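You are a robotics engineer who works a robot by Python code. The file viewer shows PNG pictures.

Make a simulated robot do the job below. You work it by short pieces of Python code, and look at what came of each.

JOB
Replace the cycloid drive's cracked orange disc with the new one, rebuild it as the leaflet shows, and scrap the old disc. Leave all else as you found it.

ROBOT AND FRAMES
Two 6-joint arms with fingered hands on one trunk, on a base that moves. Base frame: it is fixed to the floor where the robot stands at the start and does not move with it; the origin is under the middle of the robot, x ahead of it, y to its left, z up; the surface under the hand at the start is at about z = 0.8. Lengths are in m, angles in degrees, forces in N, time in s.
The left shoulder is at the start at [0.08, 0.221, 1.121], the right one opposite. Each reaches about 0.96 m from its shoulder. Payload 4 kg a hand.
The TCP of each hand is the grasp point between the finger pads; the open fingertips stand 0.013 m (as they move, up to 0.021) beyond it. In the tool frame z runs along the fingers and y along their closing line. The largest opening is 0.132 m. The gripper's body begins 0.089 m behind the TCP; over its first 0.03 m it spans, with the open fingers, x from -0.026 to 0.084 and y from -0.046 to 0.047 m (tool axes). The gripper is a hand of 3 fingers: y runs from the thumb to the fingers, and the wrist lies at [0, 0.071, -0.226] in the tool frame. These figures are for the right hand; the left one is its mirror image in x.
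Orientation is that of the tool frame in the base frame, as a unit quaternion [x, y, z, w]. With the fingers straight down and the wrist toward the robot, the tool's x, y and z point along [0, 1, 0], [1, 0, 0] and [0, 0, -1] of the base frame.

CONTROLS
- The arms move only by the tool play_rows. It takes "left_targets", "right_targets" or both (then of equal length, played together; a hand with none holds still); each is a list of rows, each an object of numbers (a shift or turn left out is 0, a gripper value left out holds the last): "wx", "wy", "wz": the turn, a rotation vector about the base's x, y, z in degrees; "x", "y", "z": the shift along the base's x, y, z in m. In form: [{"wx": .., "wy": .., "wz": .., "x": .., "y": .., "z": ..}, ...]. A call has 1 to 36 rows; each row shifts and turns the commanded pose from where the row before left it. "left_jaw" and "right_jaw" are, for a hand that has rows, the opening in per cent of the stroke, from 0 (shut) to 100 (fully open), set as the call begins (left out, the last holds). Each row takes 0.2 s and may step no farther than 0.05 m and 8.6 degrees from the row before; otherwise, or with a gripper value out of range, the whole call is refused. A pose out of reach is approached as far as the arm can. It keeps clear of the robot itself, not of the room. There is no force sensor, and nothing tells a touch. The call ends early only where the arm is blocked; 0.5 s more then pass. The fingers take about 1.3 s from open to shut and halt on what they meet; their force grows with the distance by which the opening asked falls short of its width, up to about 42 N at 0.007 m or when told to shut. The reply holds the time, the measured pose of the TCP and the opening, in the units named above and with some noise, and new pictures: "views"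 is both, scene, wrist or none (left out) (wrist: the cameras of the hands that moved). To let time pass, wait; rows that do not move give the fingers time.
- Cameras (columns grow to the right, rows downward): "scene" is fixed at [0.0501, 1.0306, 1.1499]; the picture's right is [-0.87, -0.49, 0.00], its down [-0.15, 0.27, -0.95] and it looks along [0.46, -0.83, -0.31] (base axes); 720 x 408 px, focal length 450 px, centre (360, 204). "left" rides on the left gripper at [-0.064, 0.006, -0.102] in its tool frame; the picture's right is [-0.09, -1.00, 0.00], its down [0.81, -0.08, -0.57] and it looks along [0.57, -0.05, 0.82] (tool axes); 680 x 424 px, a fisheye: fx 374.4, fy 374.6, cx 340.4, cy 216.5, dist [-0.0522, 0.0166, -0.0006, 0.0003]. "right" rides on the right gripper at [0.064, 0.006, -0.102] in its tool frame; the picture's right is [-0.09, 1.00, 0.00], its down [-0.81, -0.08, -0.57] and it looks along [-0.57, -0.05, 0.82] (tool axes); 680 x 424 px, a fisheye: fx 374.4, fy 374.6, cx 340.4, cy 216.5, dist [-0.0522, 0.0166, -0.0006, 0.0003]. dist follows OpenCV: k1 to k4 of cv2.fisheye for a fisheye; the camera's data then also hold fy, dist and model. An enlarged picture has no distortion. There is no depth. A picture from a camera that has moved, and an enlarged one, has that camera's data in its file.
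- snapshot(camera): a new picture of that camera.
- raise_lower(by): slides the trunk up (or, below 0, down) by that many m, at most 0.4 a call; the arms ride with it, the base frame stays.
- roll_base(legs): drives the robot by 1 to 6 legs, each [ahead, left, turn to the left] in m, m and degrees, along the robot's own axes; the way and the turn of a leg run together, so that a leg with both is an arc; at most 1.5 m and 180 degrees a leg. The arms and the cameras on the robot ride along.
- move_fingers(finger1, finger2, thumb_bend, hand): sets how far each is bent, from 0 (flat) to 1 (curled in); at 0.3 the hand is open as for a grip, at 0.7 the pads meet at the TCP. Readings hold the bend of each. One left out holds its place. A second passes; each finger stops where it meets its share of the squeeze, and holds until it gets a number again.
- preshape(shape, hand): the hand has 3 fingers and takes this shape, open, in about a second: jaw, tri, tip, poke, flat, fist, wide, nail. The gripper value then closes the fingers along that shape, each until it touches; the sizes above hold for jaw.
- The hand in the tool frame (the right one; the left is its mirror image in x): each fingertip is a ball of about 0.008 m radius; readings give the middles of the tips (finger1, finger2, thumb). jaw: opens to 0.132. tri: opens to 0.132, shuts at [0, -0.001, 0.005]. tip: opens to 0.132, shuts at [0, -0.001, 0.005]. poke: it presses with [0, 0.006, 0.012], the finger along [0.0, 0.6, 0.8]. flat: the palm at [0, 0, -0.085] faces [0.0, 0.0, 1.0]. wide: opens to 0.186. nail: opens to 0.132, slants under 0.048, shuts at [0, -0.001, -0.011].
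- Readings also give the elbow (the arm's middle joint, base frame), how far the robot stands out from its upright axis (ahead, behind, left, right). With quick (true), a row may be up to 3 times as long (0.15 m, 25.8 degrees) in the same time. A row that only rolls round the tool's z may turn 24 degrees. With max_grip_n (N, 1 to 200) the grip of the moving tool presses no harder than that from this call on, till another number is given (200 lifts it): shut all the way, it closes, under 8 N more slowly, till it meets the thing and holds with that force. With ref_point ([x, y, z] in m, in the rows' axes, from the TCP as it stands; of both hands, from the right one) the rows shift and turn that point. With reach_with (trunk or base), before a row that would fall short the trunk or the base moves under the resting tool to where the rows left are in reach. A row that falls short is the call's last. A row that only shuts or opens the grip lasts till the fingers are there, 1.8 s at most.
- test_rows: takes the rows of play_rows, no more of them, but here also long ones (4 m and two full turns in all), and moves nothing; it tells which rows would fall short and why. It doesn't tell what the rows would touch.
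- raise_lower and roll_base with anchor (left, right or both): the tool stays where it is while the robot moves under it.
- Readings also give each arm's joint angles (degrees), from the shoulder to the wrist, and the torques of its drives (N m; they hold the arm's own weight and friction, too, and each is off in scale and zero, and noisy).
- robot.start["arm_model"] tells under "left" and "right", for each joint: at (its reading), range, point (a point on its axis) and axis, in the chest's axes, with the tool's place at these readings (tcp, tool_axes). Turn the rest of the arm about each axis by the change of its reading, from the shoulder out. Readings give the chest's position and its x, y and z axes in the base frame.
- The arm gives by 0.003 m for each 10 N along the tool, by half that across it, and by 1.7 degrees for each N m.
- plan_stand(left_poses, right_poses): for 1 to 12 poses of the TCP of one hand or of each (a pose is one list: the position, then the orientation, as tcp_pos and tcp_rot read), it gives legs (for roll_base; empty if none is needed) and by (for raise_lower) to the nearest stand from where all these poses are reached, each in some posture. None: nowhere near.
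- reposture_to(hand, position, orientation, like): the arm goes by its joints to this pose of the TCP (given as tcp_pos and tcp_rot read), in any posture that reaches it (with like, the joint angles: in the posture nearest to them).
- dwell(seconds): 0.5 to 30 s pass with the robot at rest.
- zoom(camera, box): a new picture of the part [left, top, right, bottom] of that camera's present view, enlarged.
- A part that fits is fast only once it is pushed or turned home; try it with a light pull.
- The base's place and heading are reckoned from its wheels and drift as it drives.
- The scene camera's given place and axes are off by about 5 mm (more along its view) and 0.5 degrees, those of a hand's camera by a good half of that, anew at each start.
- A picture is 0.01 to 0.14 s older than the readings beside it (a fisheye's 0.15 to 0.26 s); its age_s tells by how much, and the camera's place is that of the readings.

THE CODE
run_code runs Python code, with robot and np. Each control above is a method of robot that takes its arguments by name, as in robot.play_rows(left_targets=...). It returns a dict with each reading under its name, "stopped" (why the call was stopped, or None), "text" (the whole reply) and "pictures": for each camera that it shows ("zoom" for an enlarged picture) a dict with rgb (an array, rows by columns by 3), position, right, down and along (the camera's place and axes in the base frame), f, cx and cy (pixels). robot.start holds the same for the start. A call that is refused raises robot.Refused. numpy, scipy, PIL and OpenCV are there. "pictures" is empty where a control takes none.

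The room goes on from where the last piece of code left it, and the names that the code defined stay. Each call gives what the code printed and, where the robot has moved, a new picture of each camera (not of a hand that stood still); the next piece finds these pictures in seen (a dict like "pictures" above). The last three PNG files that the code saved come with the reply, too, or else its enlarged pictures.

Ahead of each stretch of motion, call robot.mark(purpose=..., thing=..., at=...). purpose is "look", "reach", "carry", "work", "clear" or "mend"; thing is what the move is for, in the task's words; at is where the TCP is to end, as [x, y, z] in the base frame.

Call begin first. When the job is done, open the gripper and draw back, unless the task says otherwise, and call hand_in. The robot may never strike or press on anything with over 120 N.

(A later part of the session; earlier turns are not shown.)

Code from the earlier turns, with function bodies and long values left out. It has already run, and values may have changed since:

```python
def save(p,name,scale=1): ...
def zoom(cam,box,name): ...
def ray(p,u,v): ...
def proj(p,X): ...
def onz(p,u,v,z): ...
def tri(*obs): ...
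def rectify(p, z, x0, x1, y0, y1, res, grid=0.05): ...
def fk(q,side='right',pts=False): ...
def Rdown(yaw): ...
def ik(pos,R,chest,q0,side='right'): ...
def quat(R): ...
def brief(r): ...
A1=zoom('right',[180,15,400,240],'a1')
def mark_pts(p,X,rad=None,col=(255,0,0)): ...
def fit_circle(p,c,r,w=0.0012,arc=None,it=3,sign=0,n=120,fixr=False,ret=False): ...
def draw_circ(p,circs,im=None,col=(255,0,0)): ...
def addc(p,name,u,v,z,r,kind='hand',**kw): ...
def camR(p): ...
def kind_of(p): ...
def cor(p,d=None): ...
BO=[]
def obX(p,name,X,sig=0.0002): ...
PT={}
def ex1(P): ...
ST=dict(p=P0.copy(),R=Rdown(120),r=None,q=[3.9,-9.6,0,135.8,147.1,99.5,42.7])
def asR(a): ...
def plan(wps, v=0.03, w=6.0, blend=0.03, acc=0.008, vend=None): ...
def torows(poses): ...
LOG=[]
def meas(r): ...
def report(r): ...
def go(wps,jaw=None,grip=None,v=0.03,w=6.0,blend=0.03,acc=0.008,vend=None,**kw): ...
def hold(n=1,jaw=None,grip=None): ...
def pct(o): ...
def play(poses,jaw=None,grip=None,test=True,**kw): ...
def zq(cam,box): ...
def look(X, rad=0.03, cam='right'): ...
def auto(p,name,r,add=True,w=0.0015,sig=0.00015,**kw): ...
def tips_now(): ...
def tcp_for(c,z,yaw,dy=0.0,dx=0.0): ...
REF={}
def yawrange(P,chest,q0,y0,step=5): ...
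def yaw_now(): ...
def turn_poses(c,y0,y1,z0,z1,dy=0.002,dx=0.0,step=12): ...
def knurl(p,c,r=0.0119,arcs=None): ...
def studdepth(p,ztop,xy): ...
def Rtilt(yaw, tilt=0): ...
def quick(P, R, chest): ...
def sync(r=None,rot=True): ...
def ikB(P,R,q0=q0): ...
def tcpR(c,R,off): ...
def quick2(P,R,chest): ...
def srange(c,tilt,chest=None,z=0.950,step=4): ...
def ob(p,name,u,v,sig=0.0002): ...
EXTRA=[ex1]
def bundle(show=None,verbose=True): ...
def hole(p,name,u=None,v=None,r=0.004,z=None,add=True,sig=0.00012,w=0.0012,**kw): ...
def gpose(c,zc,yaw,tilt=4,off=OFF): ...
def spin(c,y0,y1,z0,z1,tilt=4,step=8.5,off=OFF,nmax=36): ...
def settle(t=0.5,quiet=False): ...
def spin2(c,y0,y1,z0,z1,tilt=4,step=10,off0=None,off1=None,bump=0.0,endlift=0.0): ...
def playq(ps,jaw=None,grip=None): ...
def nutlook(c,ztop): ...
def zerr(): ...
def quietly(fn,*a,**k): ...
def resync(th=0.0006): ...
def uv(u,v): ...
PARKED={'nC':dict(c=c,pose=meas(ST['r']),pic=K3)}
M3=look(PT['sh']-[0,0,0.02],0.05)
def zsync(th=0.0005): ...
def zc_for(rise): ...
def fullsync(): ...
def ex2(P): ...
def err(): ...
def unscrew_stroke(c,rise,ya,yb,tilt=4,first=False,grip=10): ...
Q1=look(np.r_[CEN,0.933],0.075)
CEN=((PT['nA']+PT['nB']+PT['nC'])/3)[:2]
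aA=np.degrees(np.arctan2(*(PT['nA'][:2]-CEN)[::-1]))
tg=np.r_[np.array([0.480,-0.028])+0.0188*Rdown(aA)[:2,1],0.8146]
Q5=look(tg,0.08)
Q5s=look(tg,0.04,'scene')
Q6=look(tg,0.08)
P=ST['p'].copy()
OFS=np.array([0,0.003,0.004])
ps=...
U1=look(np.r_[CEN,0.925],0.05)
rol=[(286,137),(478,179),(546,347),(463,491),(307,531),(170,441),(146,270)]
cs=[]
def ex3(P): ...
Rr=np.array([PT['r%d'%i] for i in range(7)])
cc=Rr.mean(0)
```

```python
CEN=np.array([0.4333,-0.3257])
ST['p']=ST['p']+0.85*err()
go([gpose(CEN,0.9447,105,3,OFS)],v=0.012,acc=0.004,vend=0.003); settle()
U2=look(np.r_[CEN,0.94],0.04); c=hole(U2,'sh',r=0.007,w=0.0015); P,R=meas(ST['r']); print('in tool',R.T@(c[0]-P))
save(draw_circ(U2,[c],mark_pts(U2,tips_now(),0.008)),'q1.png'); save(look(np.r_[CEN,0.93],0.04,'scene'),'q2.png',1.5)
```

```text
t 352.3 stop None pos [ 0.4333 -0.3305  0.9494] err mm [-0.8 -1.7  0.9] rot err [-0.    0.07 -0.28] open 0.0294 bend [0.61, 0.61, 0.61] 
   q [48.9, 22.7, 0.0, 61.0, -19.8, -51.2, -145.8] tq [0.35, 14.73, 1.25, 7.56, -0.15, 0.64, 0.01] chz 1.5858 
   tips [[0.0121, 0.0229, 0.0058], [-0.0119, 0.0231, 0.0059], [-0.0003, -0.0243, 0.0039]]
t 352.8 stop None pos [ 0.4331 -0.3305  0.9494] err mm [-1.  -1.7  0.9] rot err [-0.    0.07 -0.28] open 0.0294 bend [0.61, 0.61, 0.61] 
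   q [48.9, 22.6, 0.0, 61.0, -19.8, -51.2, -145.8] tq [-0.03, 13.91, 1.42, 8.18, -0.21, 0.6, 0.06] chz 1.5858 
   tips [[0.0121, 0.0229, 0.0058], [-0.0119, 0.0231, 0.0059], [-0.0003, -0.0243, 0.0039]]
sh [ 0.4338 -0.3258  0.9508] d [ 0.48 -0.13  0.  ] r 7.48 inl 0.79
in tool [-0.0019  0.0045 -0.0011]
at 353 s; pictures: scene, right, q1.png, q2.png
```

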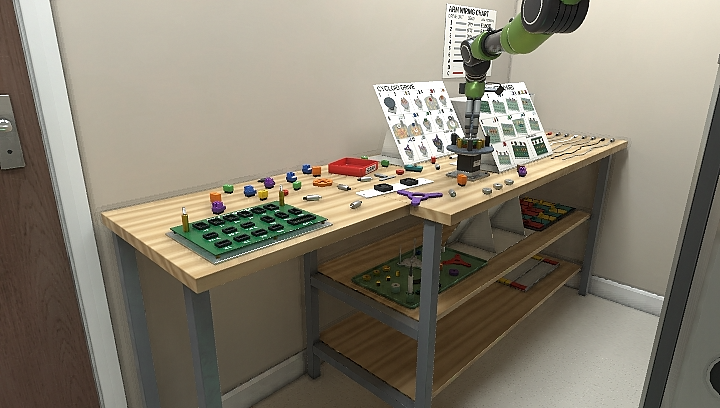

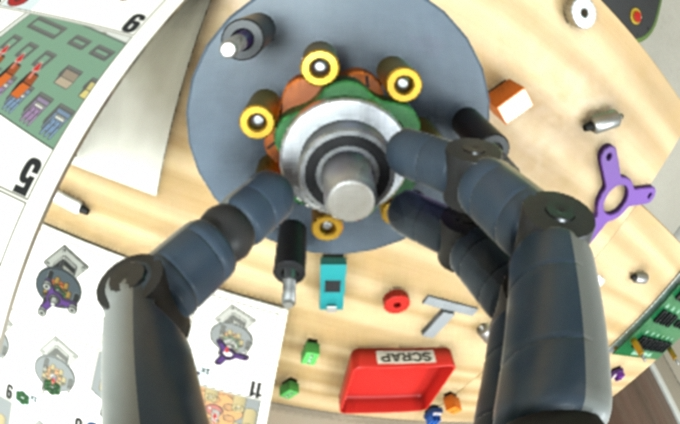

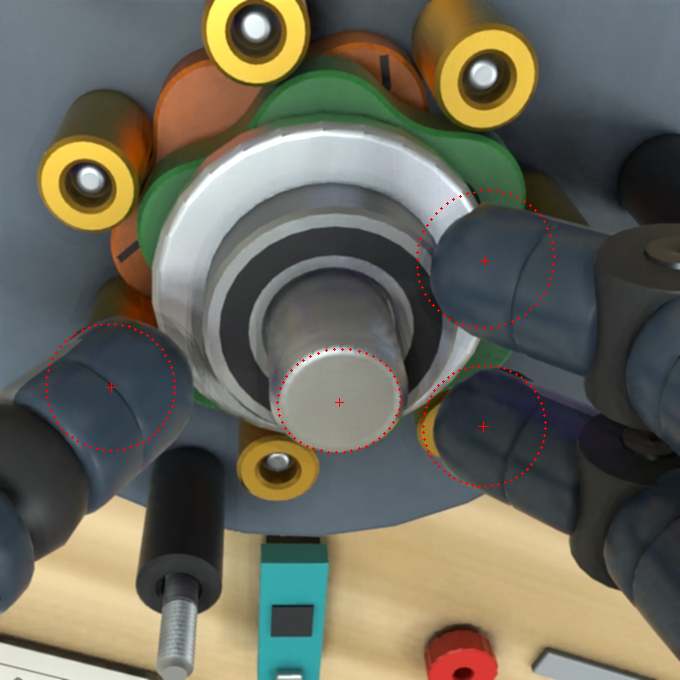

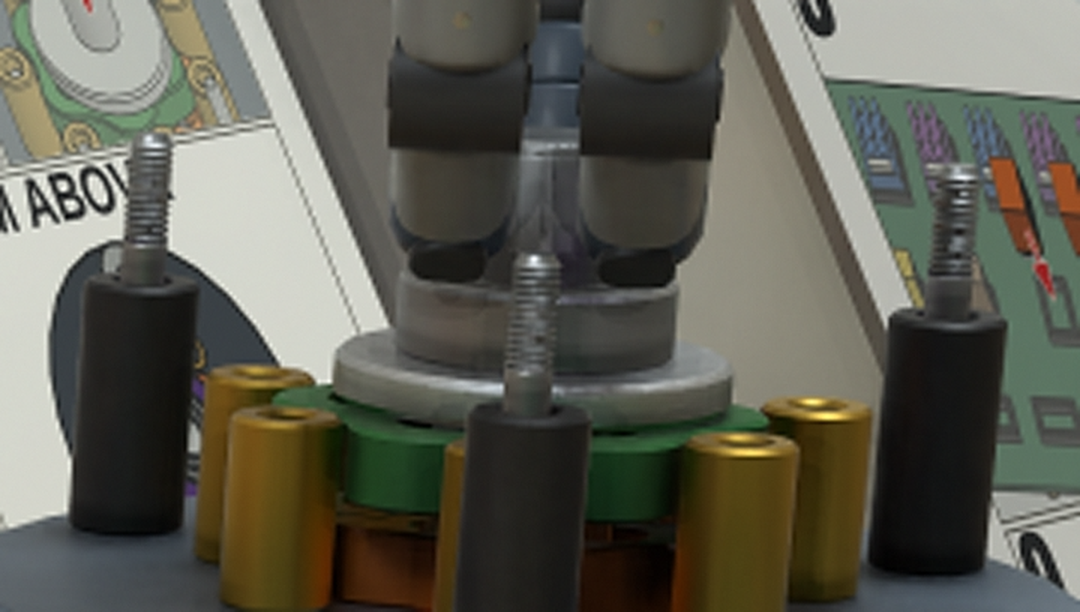

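```python
print(LOG[-2][2]['text'])
for c,R,r in LOG[-26:]:
    P,Rm=meas(r); q=np.array(r['right_joint angles']); T,A=fk(q); ch=np.array(r['chest position']); CA=np.array(r['chest axes']).T
    print(r['clock'],'err',((P-c)*1e3).round(1),'meas-fk',((P-(ch+CA@T))*1e3).round(1),'chest',ch,np.array(r['chest axes'])[2][:2],np.array(r['chest axes'])[0][1],'L',r['left_tcp_pos'])
```

```text
clock: 352.3
left_tcp_pos: [0.5367, 1.021, 1.1823]
left_tcp_rot: [0.687, 0.683, 0.248, -0.003]
left_opening: 0.132
left_shape: jaw
left_bend: [0.3, 0.3, 0.3]
left_fingertips: [[-0.0122, 0.0736, 0.0047], [0.0121, 0.0739, 0.0048], [-0.0004, -0.0745, 0.0034]]
left_joint angles: [41.0, 36.6, 0.0, 76.4, -30.0, -113.8, -46.0]
left_joint torques: [0.14, 19.61, 0.29, 6.28, -0.25, 0.15, -0.12]
left_elbow: [0.2704, 0.7226, 1.3091]
right_tcp_pos: [0.4333, -0.3305, 0.9494]
right_tcp_rot: [-0.128, 0.991, 0.026, -0.004]
right_opening: 0.0294
right_shape: jaw
right_bend: [0.61, 0.61, 0.61]
right_fingertips: [[0.0121, 0.0229, 0.0058], [-0.0119, 0.0231, 0.0059], [-0.0003, -0.0243, 0.0039]]
right_joint angles: [48.9, 22.7, 0.0, 61.0, -19.8, -51.2, -145.8]
right_joint torques: [0.35, 14.73, 1.25, 7.56, -0.15, 0.64, 0.01]
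right_elbow: [0.1936, -0.0194, 1.2539]
right joints allow a turn about the tool's z of: [70.0, -10.0]
trunk travel left (down, up): [-0.838, 0.002]
robot x, y, heading: [-0.0002, 0.3374, -0.5]
stands out: [0.616, 0.29, 0.705, 0.734]
chest position: [0.0032, 0.3374, 1.5858]
chest axes: [[1.0, -0.0055, -0.0025], [0.0055, 1.0, 0.0], [0.0025, 0.0, 1.0]]
311.6 err [-0.7  0.8  1.3] meas-fk [ 1.8  0.  -0.9] chest [0.0029 0.3389 1.5862] [0.0024 0.    ] -0.0055 L [0.5353, 1.0202, 1.1825]
312.9 err [-0.1 -0.6 -0.1] meas-fk [1.4 0.1 0.2] chest [0.0045 0.3378 1.5849] [ 0.0024 -0.0004] -0.0056 L [0.537, 1.0199, 1.1829]
318.1 err [-1.4  0.4 -1.2] meas-fk [-0.5  0.4 -2. ] chest [0.0039 0.3384 1.5858] [0.002  0.0003] -0.0056 L [0.5348, 1.0215, 1.1835]
320.3 err [-0.6  1.  -1.5] meas-fk [ 1.1  1.9 -2.1] chest [0.004  0.3375 1.5857] [0.0024 0.0003] -0.0055 L [0.535, 1.0216, 1.1833]
324.4 err [-1.9 -0.2  0.5] meas-fk [ 0.9  0.1 -1. ] chest [0.0035 0.338  1.5857] [0.0021 0.0006] -0.0055 L [0.535, 1.0219, 1.1831]
325.5 err [-1.9 -0.3  0.8] meas-fk [ 2.   0.4 -0.8] chest [0.0019 0.338  1.5852] [0.002  0.0006] -0.0055 L [0.535, 1.022, 1.1831]
326.0 err [-1.9 -0.3  0.8] meas-fk [ 2.5 -0.  -0.2] chest [0.0019 0.338  1.5852] [0.002  0.0006] -0.0055 L [0.535, 1.022, 1.1831]
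328.1 err [-3.8 -2.7 -0.8] meas-fk [ 1.6 -0.2  0.2] chest [0.0018 0.338  1.5852] [0.002  0.0006] -0.0055 L [0.535, 1.022, 1.1831]
330.9 err [-2.2 -0.   0.4] meas-fk [ 0.7  0.5 -0.6] chest [0.0036 0.3382 1.5853] [0.0023 0.0002] -0.0055 L [0.5349, 1.0215, 1.1833]
331.4 err [-2.3 -0.   0.3] meas-fk [ 1.2 -0.1  0.3] chest [0.0037 0.3381 1.5853] [0.0024 0.0002] -0.0055 L [0.535, 1.0215, 1.1834]
333.4 err [-0.5  0.5 -0.7] meas-fk [ 0.8  1.  -0.7] chest [0.0038 0.338  1.5853] [0.0024 0.0001] -0.0055 L [0.535, 1.0214, 1.1834]
333.9 err [-0.6  0.6 -0.7] meas-fk [1.2 0.5 0.1] chest [0.0038 0.3381 1.5853] [0.0024 0.0002] -0.0055 L [0.535, 1.0214, 1.1834]
335.1 err [-0.4  0.5 -0.7] meas-fk [ 0.8  1.3 -0.8] chest [0.0038 0.338  1.5853] [0.0025 0.0001] -0.0055 L [0.535, 1.0214, 1.1834]
335.6 err [-0.4  0.5 -0.8] meas-fk [1.2 0.2 0.1] chest [0.0039 0.338  1.5853] [0.0025 0.0001] -0.0055 L [0.535, 1.0215, 1.1834]
337.3 err [ 0.9  1.6 -1.5] meas-fk [ 1.2  1.5 -1.1] chest [0.0038 0.3381 1.5853] [0.0025 0.0002] -0.0055 L [0.535, 1.0215, 1.1834]
337.8 err [ 0.7  1.4 -1.7] meas-fk [ 1.2  1.6 -1.3] chest [0.0038 0.338  1.5853] [0.0024 0.0001] -0.0055 L [0.535, 1.0214, 1.1834]
342.5 err [0.5 0.8 0. ] meas-fk [ 1.2 -0.1 -0.3] chest [0.004  0.3397 1.5851] [0.0025 0.0008] -0.0055 L [0.5354, 1.0215, 1.1812]
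343.0 err [0.7 1.  0.1] meas-fk [ 0.8  0.3 -0.8] chest [0.0039 0.3397 1.5851] [0.0025 0.0009] -0.0055 L [0.5354, 1.0215, 1.1812]
343.9 err [ 0.3 -0.7  0.8] meas-fk [ 1.4 -0.4 -0.3] chest [0.004  0.3397 1.5851] [0.0025 0.0009] -0.0055 L [0.5355, 1.0215, 1.1812]
345.0 err [ 0.2 -0.7  0.9] meas-fk [ 1.1 -1.1 -0.2] chest [0.0039 0.3397 1.5851] [0.0024 0.0009] -0.0055 L [0.5354, 1.0215, 1.1812]
345.5 err [ 0.2 -0.7  0.9] meas-fk [ 1.1 -1.1 -0.2] chest [0.0039 0.3397 1.5851] [0.0024 0.0009] -0.0055 L [0.5354, 1.0215, 1.1812]
346.8 err [-0.9  0.5 -0.2] meas-fk [ 0.3  0.3 -1.9] chest [0.0035 0.3396 1.5851] [0.0022 0.0008] -0.0055 L [0.5352, 1.0214, 1.1813]
350.3 err [2.4 1.9 0.5] meas-fk [ 3.   1.6 -0.5] chest [0.0032 0.3374 1.5858] [0.0025 0.    ] -0.0055 L [0.5367, 1.021, 1.1823]
350.8 err [2.3 2.1 0.4] meas-fk [ 3.3  2.  -0.7] chest [0.0031 0.3375 1.5858] [0.0025 0.0001] -0.0055 L [0.5366, 1.021, 1.1823]
352.3 err [-0.8 -1.7  0.9] meas-fk [ 2.   0.9 -0.8] chest [0.0032 0.3374 1.5858] [0.0025 0.    ] -0.0055 L [0.5367, 1.021, 1.1823]
352.8 err [-1.  -1.7  0.9] meas-fk [2.6 0.1 0.2] chest [0.0031 0.3375 1.5858] [0.0025 0.0001] -0.0055 L [0.5366, 1.021, 1.1823]
at 353 s; pictures: none, as the robot has not moved
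```

```python
ST['p']=ST['p']+np.array([-0.0012,-0.0014,0.0007])
go([gpose(CEN,0.9447,105,3,OFS)],acc=0.002)
hold(1,jaw=0,grip=10); settle()
U3=look(np.r_[CEN,0.94],0.04); REF['flange']=dict(pose=meas(ST['r']),pic=U3,r=ST['r'],cmd=(ST['p'].copy(),ST['R'].copy()))
robot.mark(purpose='carry',thing='output flange with bearing',at=[0.535,0.10,0.86])
go([(ST['p']+[0,0,0.012],None)],v=0.003,acc=0.002); settle()
U4=look(np.r_[CEN,0.952],0.04); U4s=look(np.r_[CEN,0.925],0.035,'scene')
save(np.hstack([U3['rgb'],U4['rgb']]),'q1.png'); save(U4s,'q2.png',1.5)
```

```text
t 353.4 stop None pos [ 0.4343 -0.3304  0.9472] err mm [ 0.2 -1.6 -1.3] rot err [-0.    0.07 -0.28] open 0.0294 bend [0.61, 0.61, 0.61] 
   q [48.6, 22.6, 0.0, 60.9, -20.0, -51.2, -145.5] tq [-0.25, 14.77, 1.49, 7.76, -0.29, 0.64, 0.12] chz 1.5858 
   tips [[0.0121, 0.0229, 0.0058], [-0.0119, 0.0231, 0.0059], [-0.0003, -0.0243, 0.0039]]
t 354.8 stop None pos [ 0.4347 -0.3301  0.9494] err mm [ 0.6 -1.3  0.9] rot err [-0.23  0.04 -0.28] open 0.0 bend [0.69, 0.71, 0.7] 
   q [48.6, 22.7, 0.0, 61.0, -20.1, -51.1, -145.6] tq [-0.99, 12.06, 1.12, 6.55, 0.52, 0.23, 0.35] chz 1.5858 
   tips [[0.0115, 0.0083, 0.0055], [-0.0122, 0.0065, 0.0045], [0.0006, -0.011, 0.0057]]
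t 355.3 stop None pos [ 0.4361 -0.3307  0.9499] err mm [ 2.  -1.9  1.4] rot err [-0.22 -0.08 -0.05] open 0.0 bend [0.74, 0.75, 0.76] 
   q [48.6, 22.8, 0.0, 60.8, -20.0, -51.1, -145.6] tq [-0.26, 9.76, 1.55, 5.24, 0.27, -0.2, 0.07] chz 1.5858 
   tips [[0.0122, -0.0019, 0.0016], [-0.0131, -0.0031, 0.0025], [0.0002, 0.0002, -0.0003]]
t 357.2 stop None pos [ 0.4339 -0.3288  0.9594] err mm [-0.2 -0.  -1.1] rot err [ 0.01 -0.04 -0.28] open 0.0 bend [0.73, 0.73, 0.7] 
   q [48.7, 22.2, 0.0, 63.5, -19.4, -53.2, -146.5] tq [-0.22, 14.0, 1.3, 7.76, -0.24, 0.57, 0.11] chz 1.5858 
   tips [[0.0119, 0.001, 0.0042], [-0.0122, 0.002, 0.0045], [-0.0005, -0.0027, 0.0031]]
t 357.7 stop None pos [ 0.4341 -0.329   0.9595] err mm [-0.  -0.2 -1. ] rot err [ 0.01 -0.04 -0.28] open 0.0 bend [0.73, 0.73, 0.7] 
   q [48.6, 22.3, 0.0, 63.5, -19.4, -53.2, -146.5] tq [-0.12, 13.78, 1.42, 7.9, -0.18, 0.5, 0.06] chz 1.5858 
   tips [[0.0119, 0.001, 0.0042], [-0.0114, 0.0006, 0.0048], [-0.0005, -0.0027, 0.0031]]
at 358 s; pictures: scene, right, q1.png, q2.png
```

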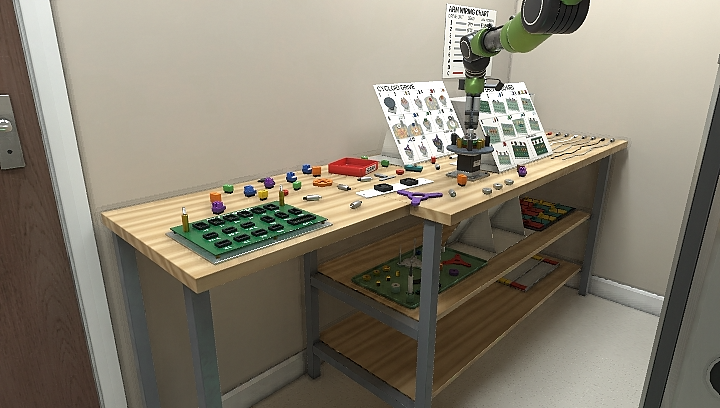

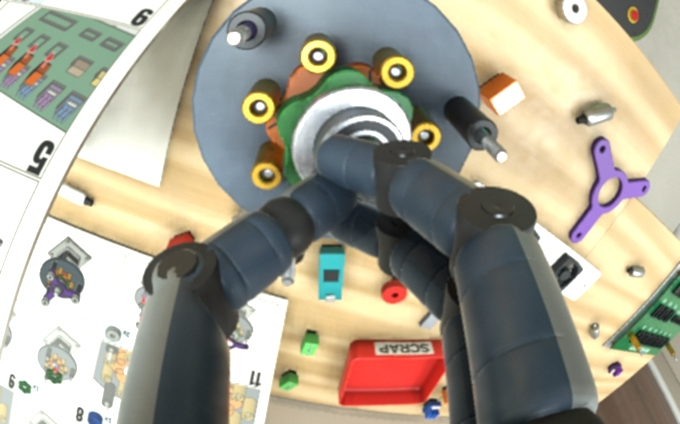

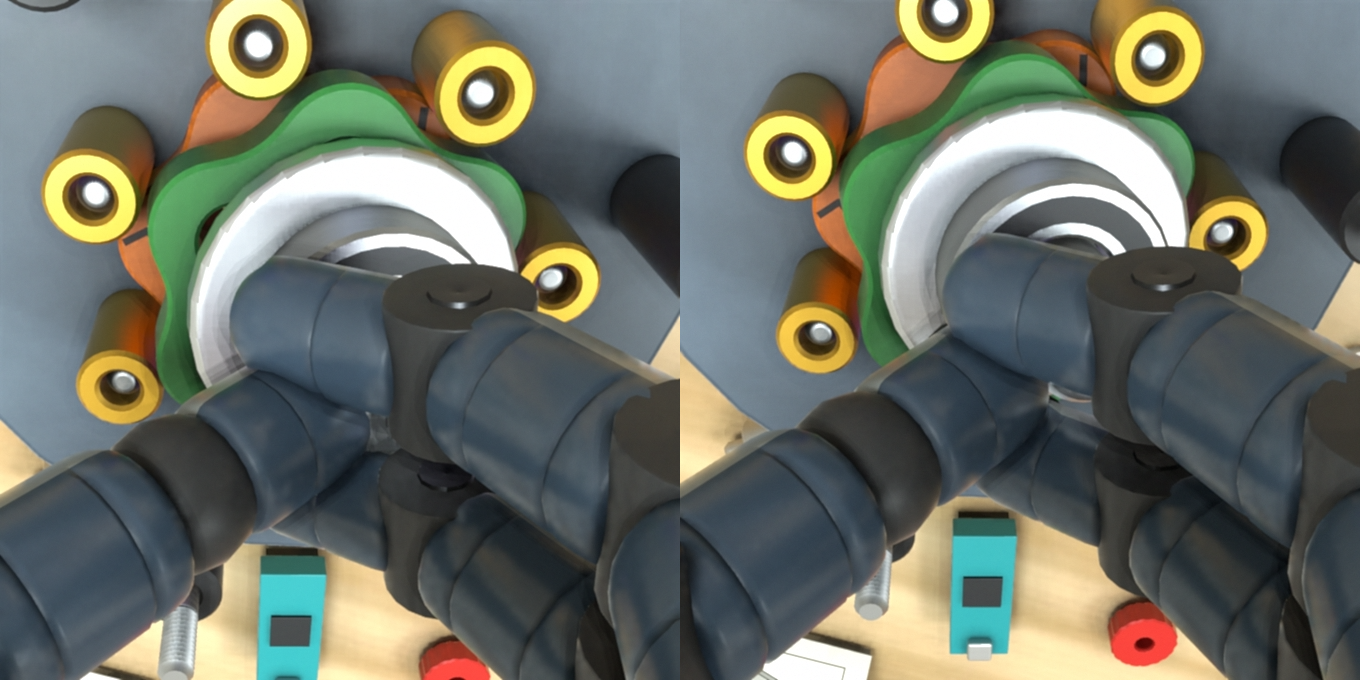

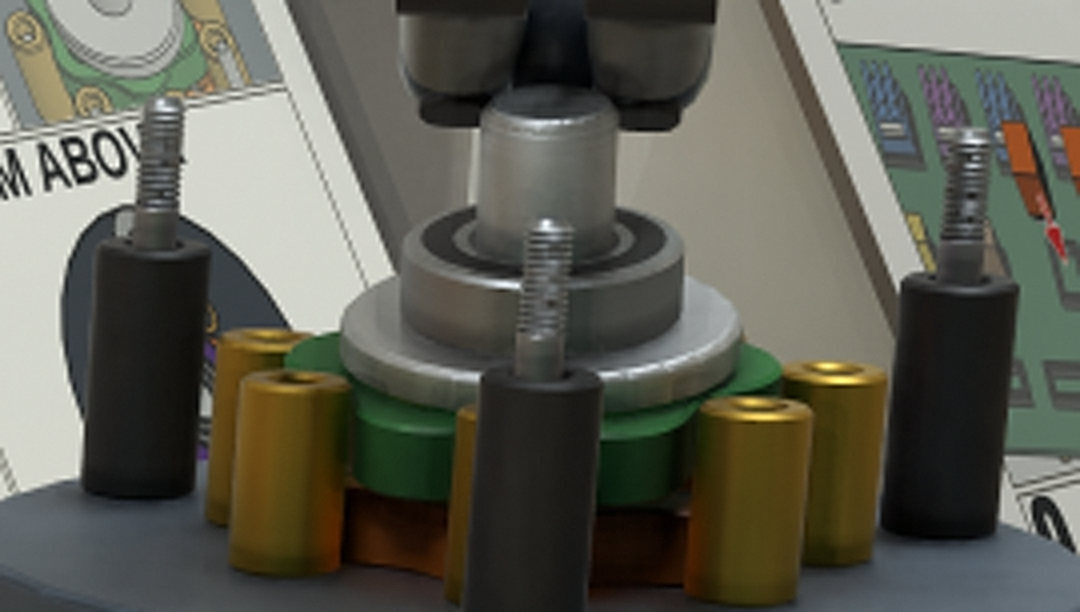

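```python
robot.mark(purpose='mend',thing='output flange, tilted in the drive',at=[CEN[0],CEN[1],0.962])
go([(ST['p']+[0,0,0.008],None)],jaw=pct(0.05),acc=0.003); hold(3); settle()
V1=look(np.r_[CEN,0.925],0.05); V1s=look(np.r_[CEN,0.92],0.03,'scene')
save(V1,'q1.png',1.5); save(V1s,'q2.png',1.5)
```

```text
t 359.0 stop None pos [ 0.4344 -0.3283  0.9691] err mm [0.3 0.5 0.6] rot err [-0.23  0.05 -0.41] open 0.053 bend [0.53, 0.53, 0.55] 
   q [48.7, 21.9, 0.0, 65.4, -19.0, -54.7, -147.1] tq [-0.41, 13.94, 1.42, 8.29, -0.14, 0.56, 0.02] chz 1.5858 
   tips [[0.0125, 0.0371, 0.0049], [-0.0121, 0.0357, 0.0057], [-0.0002, -0.035, 0.0043]]
t 359.7 stop None pos [ 0.4342 -0.3282  0.9691] err mm [0.1 0.6 0.6] rot err [ 0.14 -0.14 -0.28] open 0.0502 bend [0.55, 0.55, 0.55] 
   q [48.7, 21.9, 0.0, 65.5, -19.0, -54.8, -147.1] tq [-0.38, 14.26, 1.38, 8.02, -0.19, 0.64, 0.09] chz 1.5858 
   tips [[0.0113, 0.0329, 0.0045], [-0.0114, 0.0332, 0.0045], [-0.0002, -0.035, 0.0043]]
t 360.2 stop None pos [ 0.4342 -0.3282  0.969 ] err mm [0.1 0.6 0.5] rot err [ 0.14 -0.14 -0.28] open 0.0502 bend [0.55, 0.55, 0.55] 
   q [48.7, 21.9, 0.0, 65.5, -19.0, -54.8, -147.1] tq [0.15, 14.03, 1.4, 8.26, -0.18, 0.58, 0.1] chz 1.5858 
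   tips [[0.0113, 0.0329, 0.0045], [-0.0114, 0.0332, 0.0045], [-0.0002, -0.035, 0.0043]]
at 360 s; pictures: scene, right, q1.png, q2.png
```

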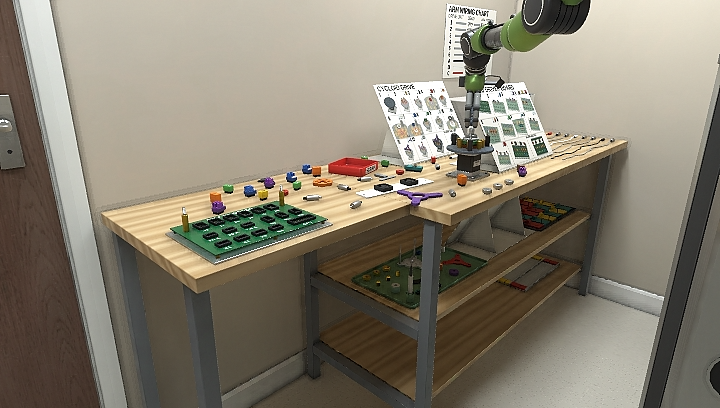

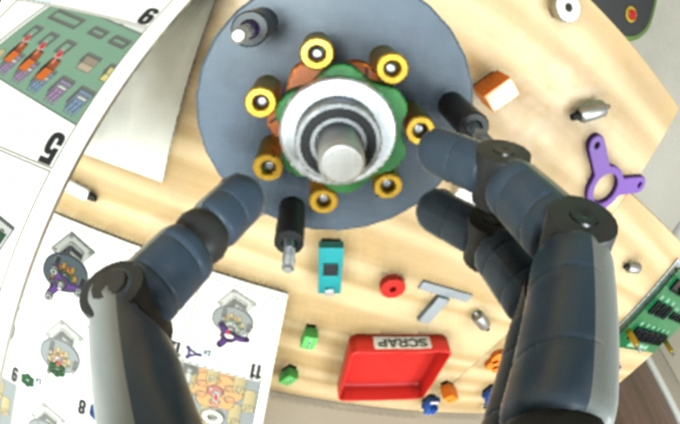

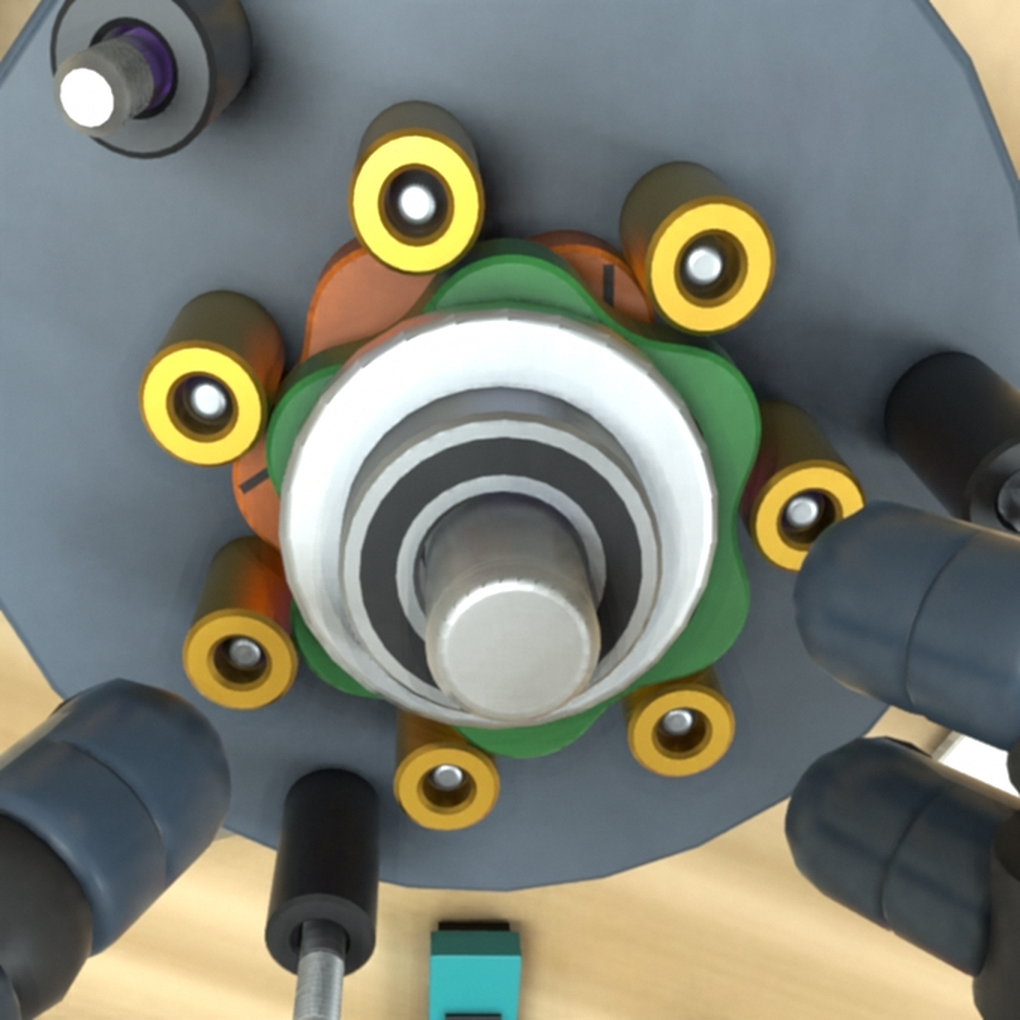

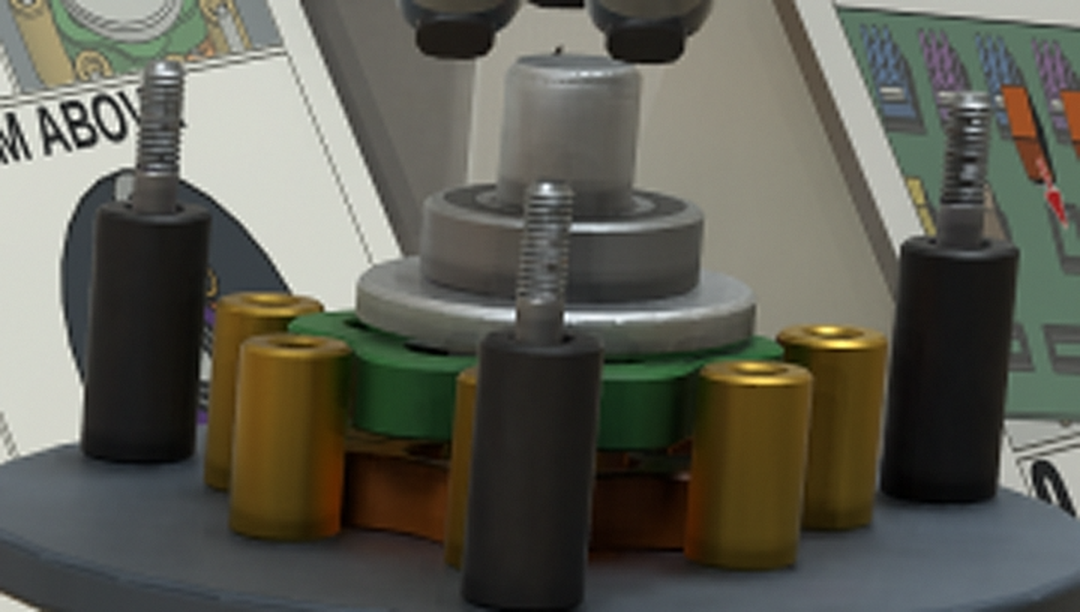

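```python
cs,rs,_=fit_circle(V1,onz(V1,342,432,0.9508),0.007,w=0.001); print(cs,rs)
cb=fit_circle(V1,np.r_[cs[:2],0.9333],0.0094,w=0.0015); print(cb, fit_circle(V1,np.r_[cs[:2],0.9235],0.0241,w=0.0015))
print(fit_circle(V1,PT['r0'],0.0039,w=0.0012)[0]-PT['r0'],fit_circle(V1,PT['r1'],0.0039,w=0.0012)[0]-PT['r1'])
cF=cb[0][:2]
OFS=np.array([0,0.0028,0.004])
go([gpose(cF,0.9447,105,3,OFS)],jaw=pct(0.026),v=0.01,acc=0.004,vend=0.003); settle()
U2=look(np.r_[CEN,0.94],0.04); c=fit_circle(U2,np.r_[cF,0.9508],0.0072,w=0.0015); P,R=meas(ST['r']); print(c,'in tool',R.T@(c[0]-P))
save(draw_circ(U2,[c[:2]],mark_pts(U2,tips_now(),0.008)),'q1.png')
```

```text
[ 0.4315 -0.327   0.9508] 0.007376308188404921
(array([ 0.4315, -0.3274,  0.9333]), np.float64(0.009445508798595995), 0.9833333333333333) (array([ 0.4317, -0.3272,  0.9235]), np.float64(0.024226612834916006), 0.7583333333333333)
[-0.001  -0.0006  0.    ] [-0.0009 -0.0003  0.    ]
t 361.8 stop None pos [ 0.4328 -0.331   0.9483] err mm [ 0.5 -0.7 -0.2] rot err [ 0.14 -0.14 -0.28] open 0.0243 bend [0.63, 0.63, 0.63] 
   q [48.9, 22.6, 0.0, 60.9, -19.8, -51.1, -145.9] tq [0.0, 13.74, 1.49, 8.04, -0.16, 0.59, 0.11] chz 1.5858 
   tips [[0.012, 0.0187, 0.0047], [-0.0116, 0.0193, 0.0048], [-0.0009, -0.0185, 0.0032]]
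t 362.3 stop None pos [ 0.4328 -0.3309  0.9482] err mm [ 0.5 -0.6 -0.3] rot err [ 0.14 -0.14 -0.28] open 0.0267 bend [0.62, 0.62, 0.62] 
   q [48.9, 22.6, 0.0, 61.0, -19.7, -51.1, -145.9] tq [-0.18, 14.05, 1.44, 8.09, -0.16, 0.53, 0.1] chz 1.5858 
   tips [[0.0116, 0.0206, 0.0052], [-0.0123, 0.0206, 0.0047], [0.0006, -0.0221, 0.0041]]
(array([ 0.4318, -0.3265,  0.9508]), np.float64(0.007484950851340637), 0.8166666666666667) in tool [-0.0002  0.0046 -0.0024]
at 362 s; pictures: scene, right, q1.png
```

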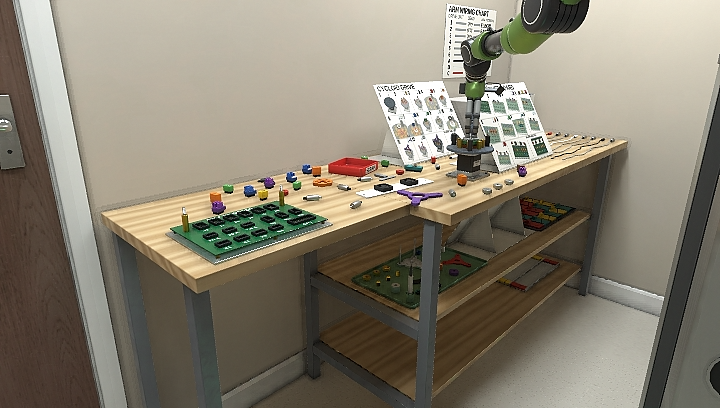

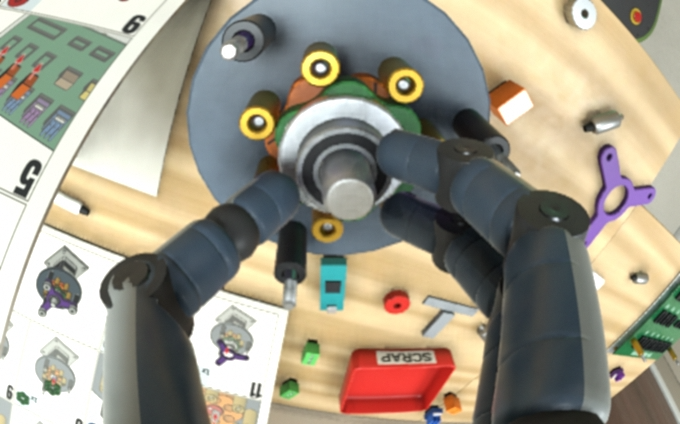

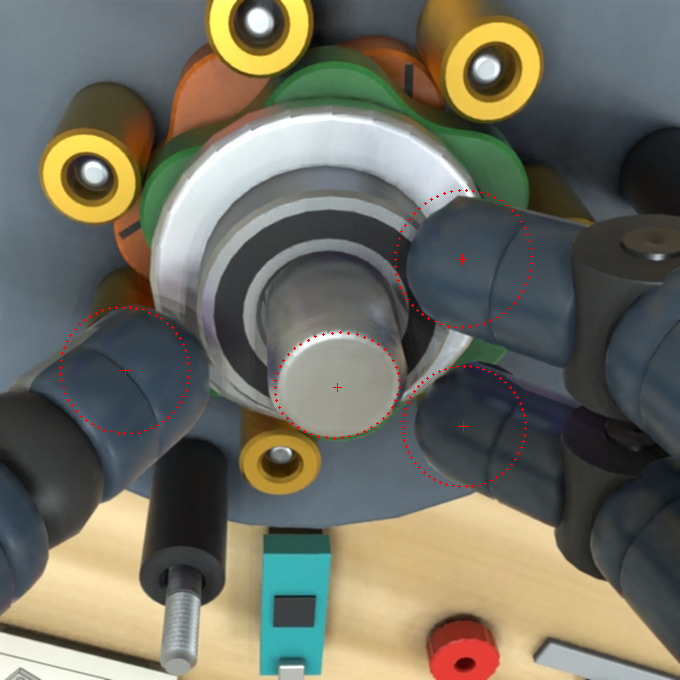

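```python
hold(1,jaw=pct(0.009),grip=4); settle()
U3=look(np.r_[CEN,0.94],0.04); c=fit_circle(U3,np.r_[cF,0.9508],0.0072,w=0.0015); P,R=meas(ST['r']); print(c,'in tool',R.T@(c[0]-P))
save(draw_circ(U3,[c[:2]],mark_pts(U3,tips_now(),0.008)),'q1.png',1.5); save(look(np.r_[CEN,0.93],0.03,'scene'),'q2.png',1.5)
```

```text
t 363.5 stop None pos [ 0.4326 -0.3297  0.9484] err mm [ 0.3  0.6 -0.1] rot err [-0.1  -0.05 -0.28] open 0.0126 bend [0.68, 0.68, 0.67] 
   q [48.9, 22.6, 0.0, 61.1, -19.8, -51.2, -145.9] tq [-0.28, 13.18, 1.46, 7.12, 0.0, 0.39, 0.11] chz 1.5858 
   tips [[0.0121, 0.0121, 0.0043], [-0.0124, 0.0124, 0.0049], [0.0003, -0.0115, 0.003]]
t 364.1 stop None pos [ 0.4331 -0.3303  0.9483] err mm [ 0.8 -0.  -0.2] rot err [-0.1  -0.05 -0.28] open 0.012 bend [0.69, 0.68, 0.67] 
   q [48.9, 22.6, 0.0, 61.0, -19.8, -51.1, -145.9] tq [-0.01, 13.01, 1.56, 7.53, -0.08, 0.39, 0.12] chz 1.5858 
   tips [[0.0125, 0.0111, 0.0043], [-0.0124, 0.0124, 0.0049], [0.0003, -0.0115, 0.003]]
(array([ 0.432 , -0.3248,  0.9508]), np.float64(0.007401425198111554), 0.9083333333333333) in tool [-0.0003  0.0057 -0.0022]
at 364 s; pictures: scene, right, q1.png, q2.png
```

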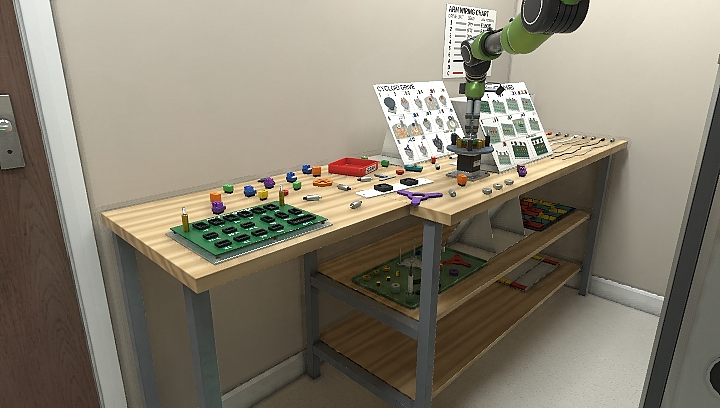

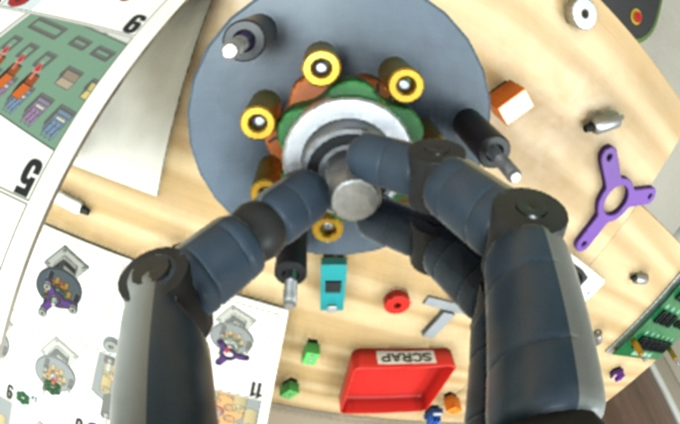

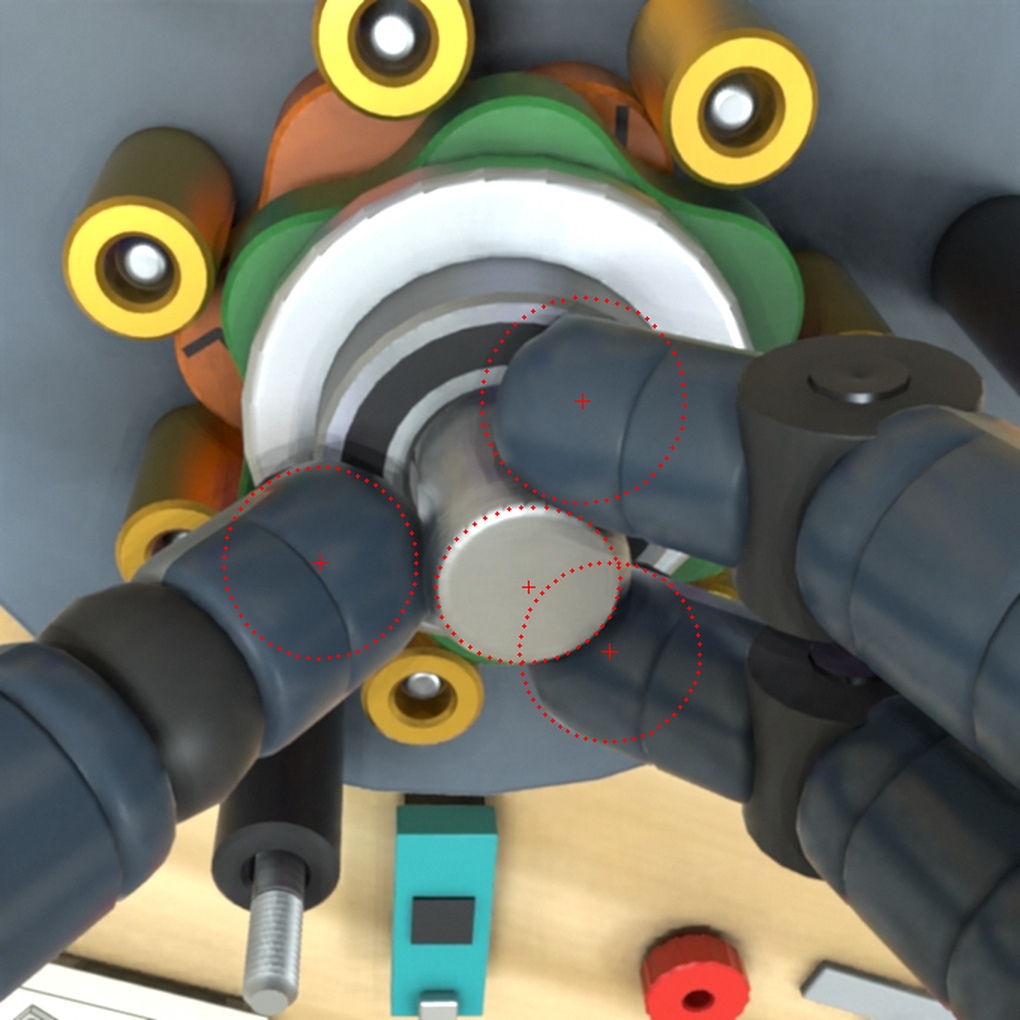

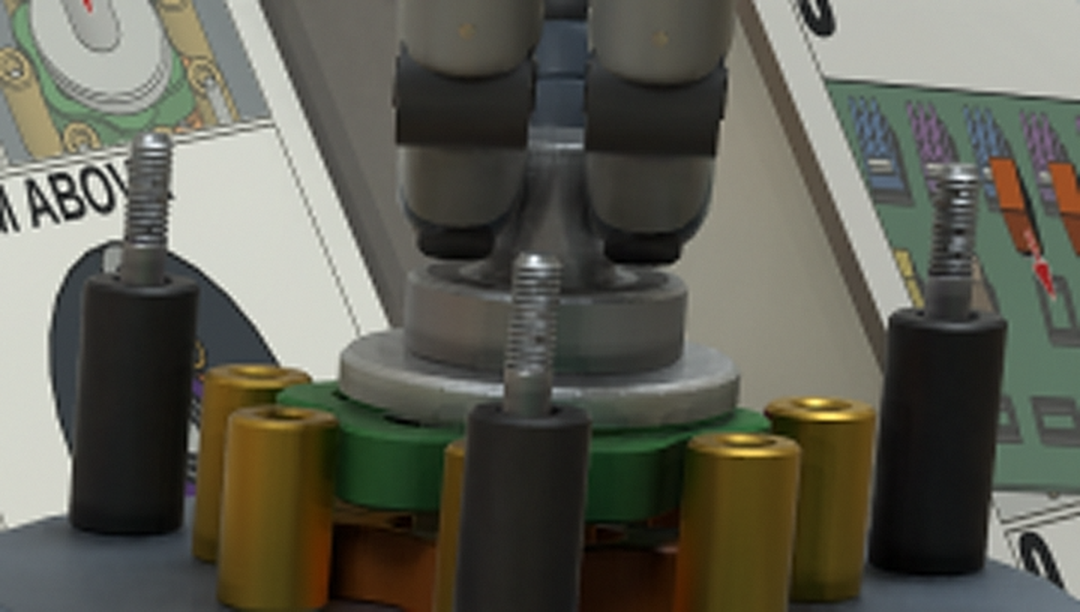

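```python
REF['flange']=dict(pose=meas(ST['r']),pic=U3,r=ST['r'],cmd=(ST['p'].copy(),ST['R'].copy()))
robot.mark(purpose='carry',thing='output flange with bearing',at=[0.535,0.10,0.86])
go([(ST['p']+[0,-0.0007,0.012],None)],v=0.003,acc=0.002); settle()
U4=look(np.r_[CEN,0.952],0.04); U4s=look(np.r_[CEN,0.93],0.03,'scene')
save(U4,'q1.png'); save(U4s,'q2.png',1.5)
```

```text
t 365.9 stop None pos [ 0.4345 -0.3303  0.9591] err mm [ 2.2  0.7 -1.4] rot err [ 0.01 -0.04 -0.28] open 0.009 bend [0.68, 0.67, 0.67] 
   q [48.9, 22.2, 0.0, 63.5, -19.2, -53.1, -146.7] tq [0.05, 14.68, 1.68, 8.01, -0.15, 0.5, 0.05] chz 1.5858 
   tips [[0.0119, 0.0118, 0.0049], [-0.0117, 0.012, 0.0043], [0.0002, -0.0115, 0.004]]
t 366.4 stop None pos [ 0.4344 -0.3303  0.9593] err mm [ 2.1  0.7 -1.2] rot err [ 0.01 -0.04 -0.28] open 0.0091 bend [0.67, 0.67, 0.67] 
   q [48.9, 22.3, 0.0, 63.5, -19.2, -53.1, -146.7] tq [-0.15, 14.57, 1.5, 7.75, -0.23, 0.64, 0.13] chz 1.5858 
   tips [[0.0119, 0.0118, 0.0049], [-0.0129, 0.0122, 0.0057], [0.0006, -0.0125, 0.0028]]
at 366 s; pictures: scene, right, q1.png, q2.png
```

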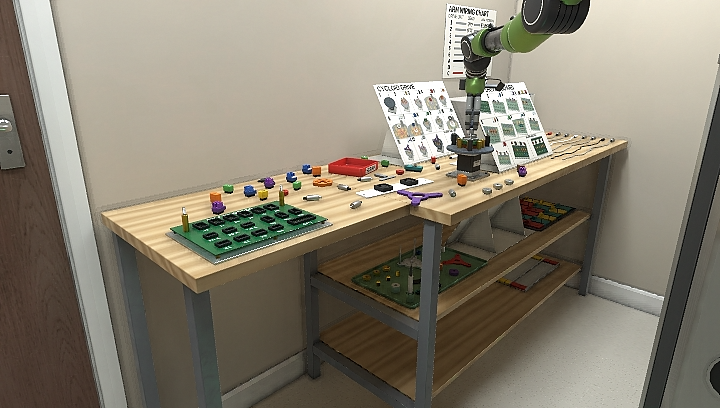

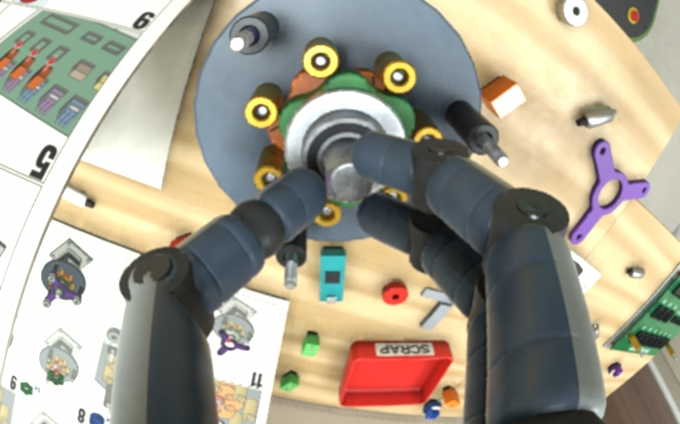

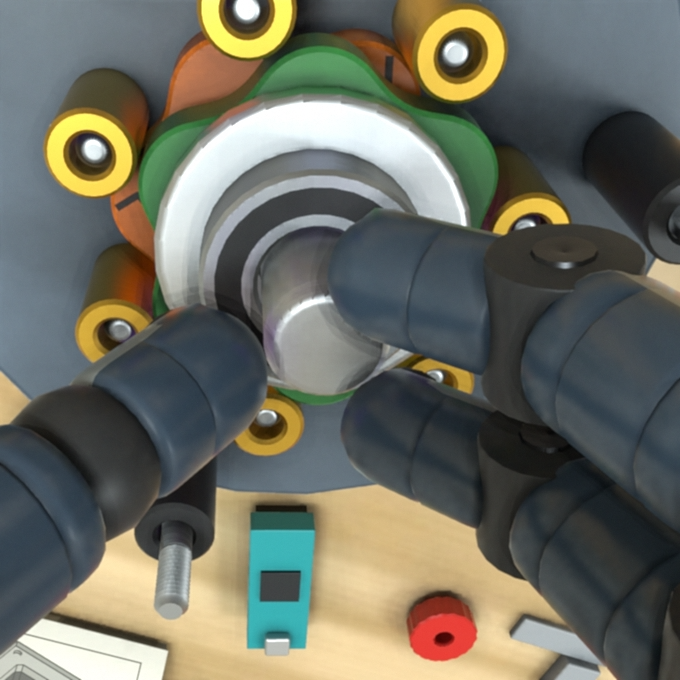

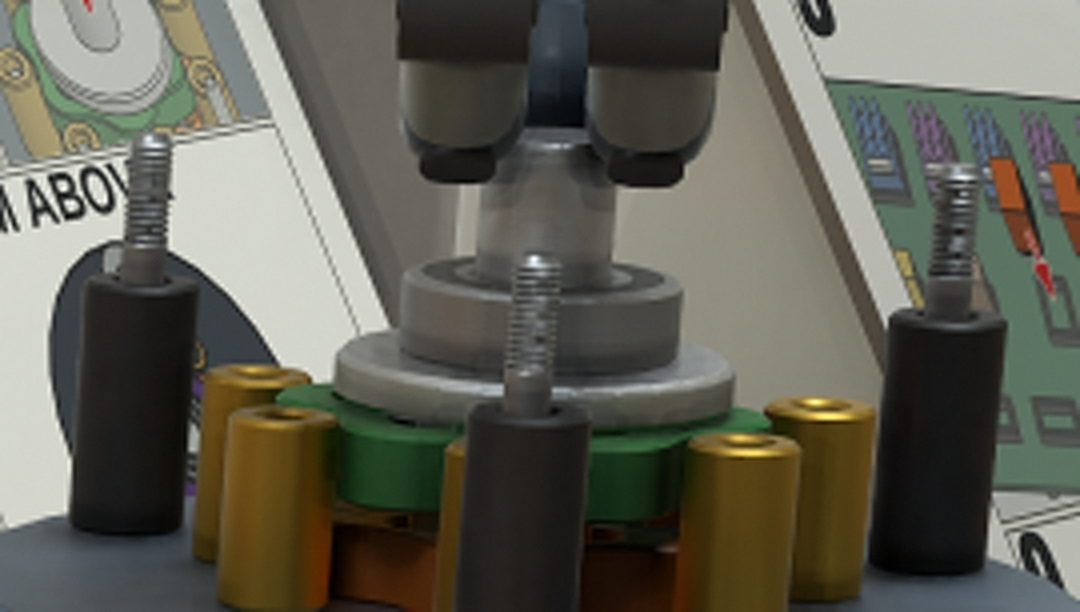

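```python
robot.mark(purpose='mend',thing='output flange with bearing',at=[CEN[0],CEN[1],0.947])
cb=fit_circle(U4,np.r_[CEN,0.9235],0.0241,w=0.002,arc=[(120,300)]); print(cb)
print(fit_circle(U4,PT['r0'],0.0039,w=0.0012)[0]-PT['r0'],fit_circle(U4,PT['r6'],0.0039,w=0.0012)[0]-PT['r6'])
OFS=np.array([0,0.0052,0.004])
hold(1,jaw=pct(0.028),grip=10)
go([gpose(np.array([0.4326,-0.3258]),0.9438,105,3,OFS)],v=0.006,acc=0.003); settle()
U2=look(np.r_[CEN,0.94],0.04); c=fit_circle(U2,np.r_[CEN,0.9508],0.0072,w=0.002); P,R=meas(ST['r']); print(c,'in tool',R.T@(c[0]-P))
save(draw_circ(U2,[c[:2]],mark_pts(U2,tips_now(),0.008)),'q1.png'); save(look(np.r_[CEN,0.93],0.03,'scene'),'q2.png',1.5)
```

```text
(array([ 0.4331, -0.3265,  0.9235]), np.float64(0.02429661438459922), 0.7666666666666667)
[-0.0005 -0.0012  0.    ] [0.0006 0.0007 0.    ]
t 367.2 stop None pos [ 0.4345 -0.3303  0.9593] err mm [ 2.2  0.7 -1.2] rot err [ 0.01 -0.04 -0.28] open 0.0278 bend [0.62, 0.62, 0.61] 
   q [48.9, 22.3, 0.0, 63.5, -19.2, -53.1, -146.7] tq [-0.04, 14.3, 1.46, 8.22, -0.17, 0.6, 0.12] chz 1.5858 
   tips [[0.0118, 0.022, 0.0048], [-0.0124, 0.0219, 0.0062], [0.0, -0.0232, 0.0035]]
t 368.4 stop None pos [ 0.4349 -0.3309  0.9465] err mm [ 0.9  0.1 -1. ] rot err [ 0.12 -0.02 -0.41] open 0.0278 bend [0.62, 0.62, 0.61] 
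   q [48.7, 23.0, 0.0, 60.1, -20.0, -50.7, -145.4] tq [-0.1, 14.65, 1.41, 8.21, -0.25, 0.67, 0.16] chz 1.5858 
   tips [[0.0118, 0.022, 0.0048], [-0.0124, 0.0219, 0.0062], [0.0, -0.0232, 0.0035]]
t 368.9 stop None pos [ 0.4349 -0.3309  0.9466] err mm [ 0.9  0.1 -0.9] rot err [ 0.01 -0.04 -0.28] open 0.0278 bend [0.62, 0.62, 0.61] 
   q [48.7, 23.0, 0.0, 60.1, -20.0, -50.7, -145.4] tq [-0.06, 13.8, 1.13, 8.24, -0.16, 0.58, 0.06] chz 1.5858 
   tips [[0.0118, 0.022, 0.0048], [-0.0124, 0.0219, 0.0062], [0.0, -0.0232, 0.0035]]
(array([ 0.4333, -0.3248,  0.9508]), np.float64(0.007500840902771007), 0.7583333333333333) in tool [-0.      0.0066 -0.0039]
at 369 s; pictures: scene, right, q1.png, q2.png
```

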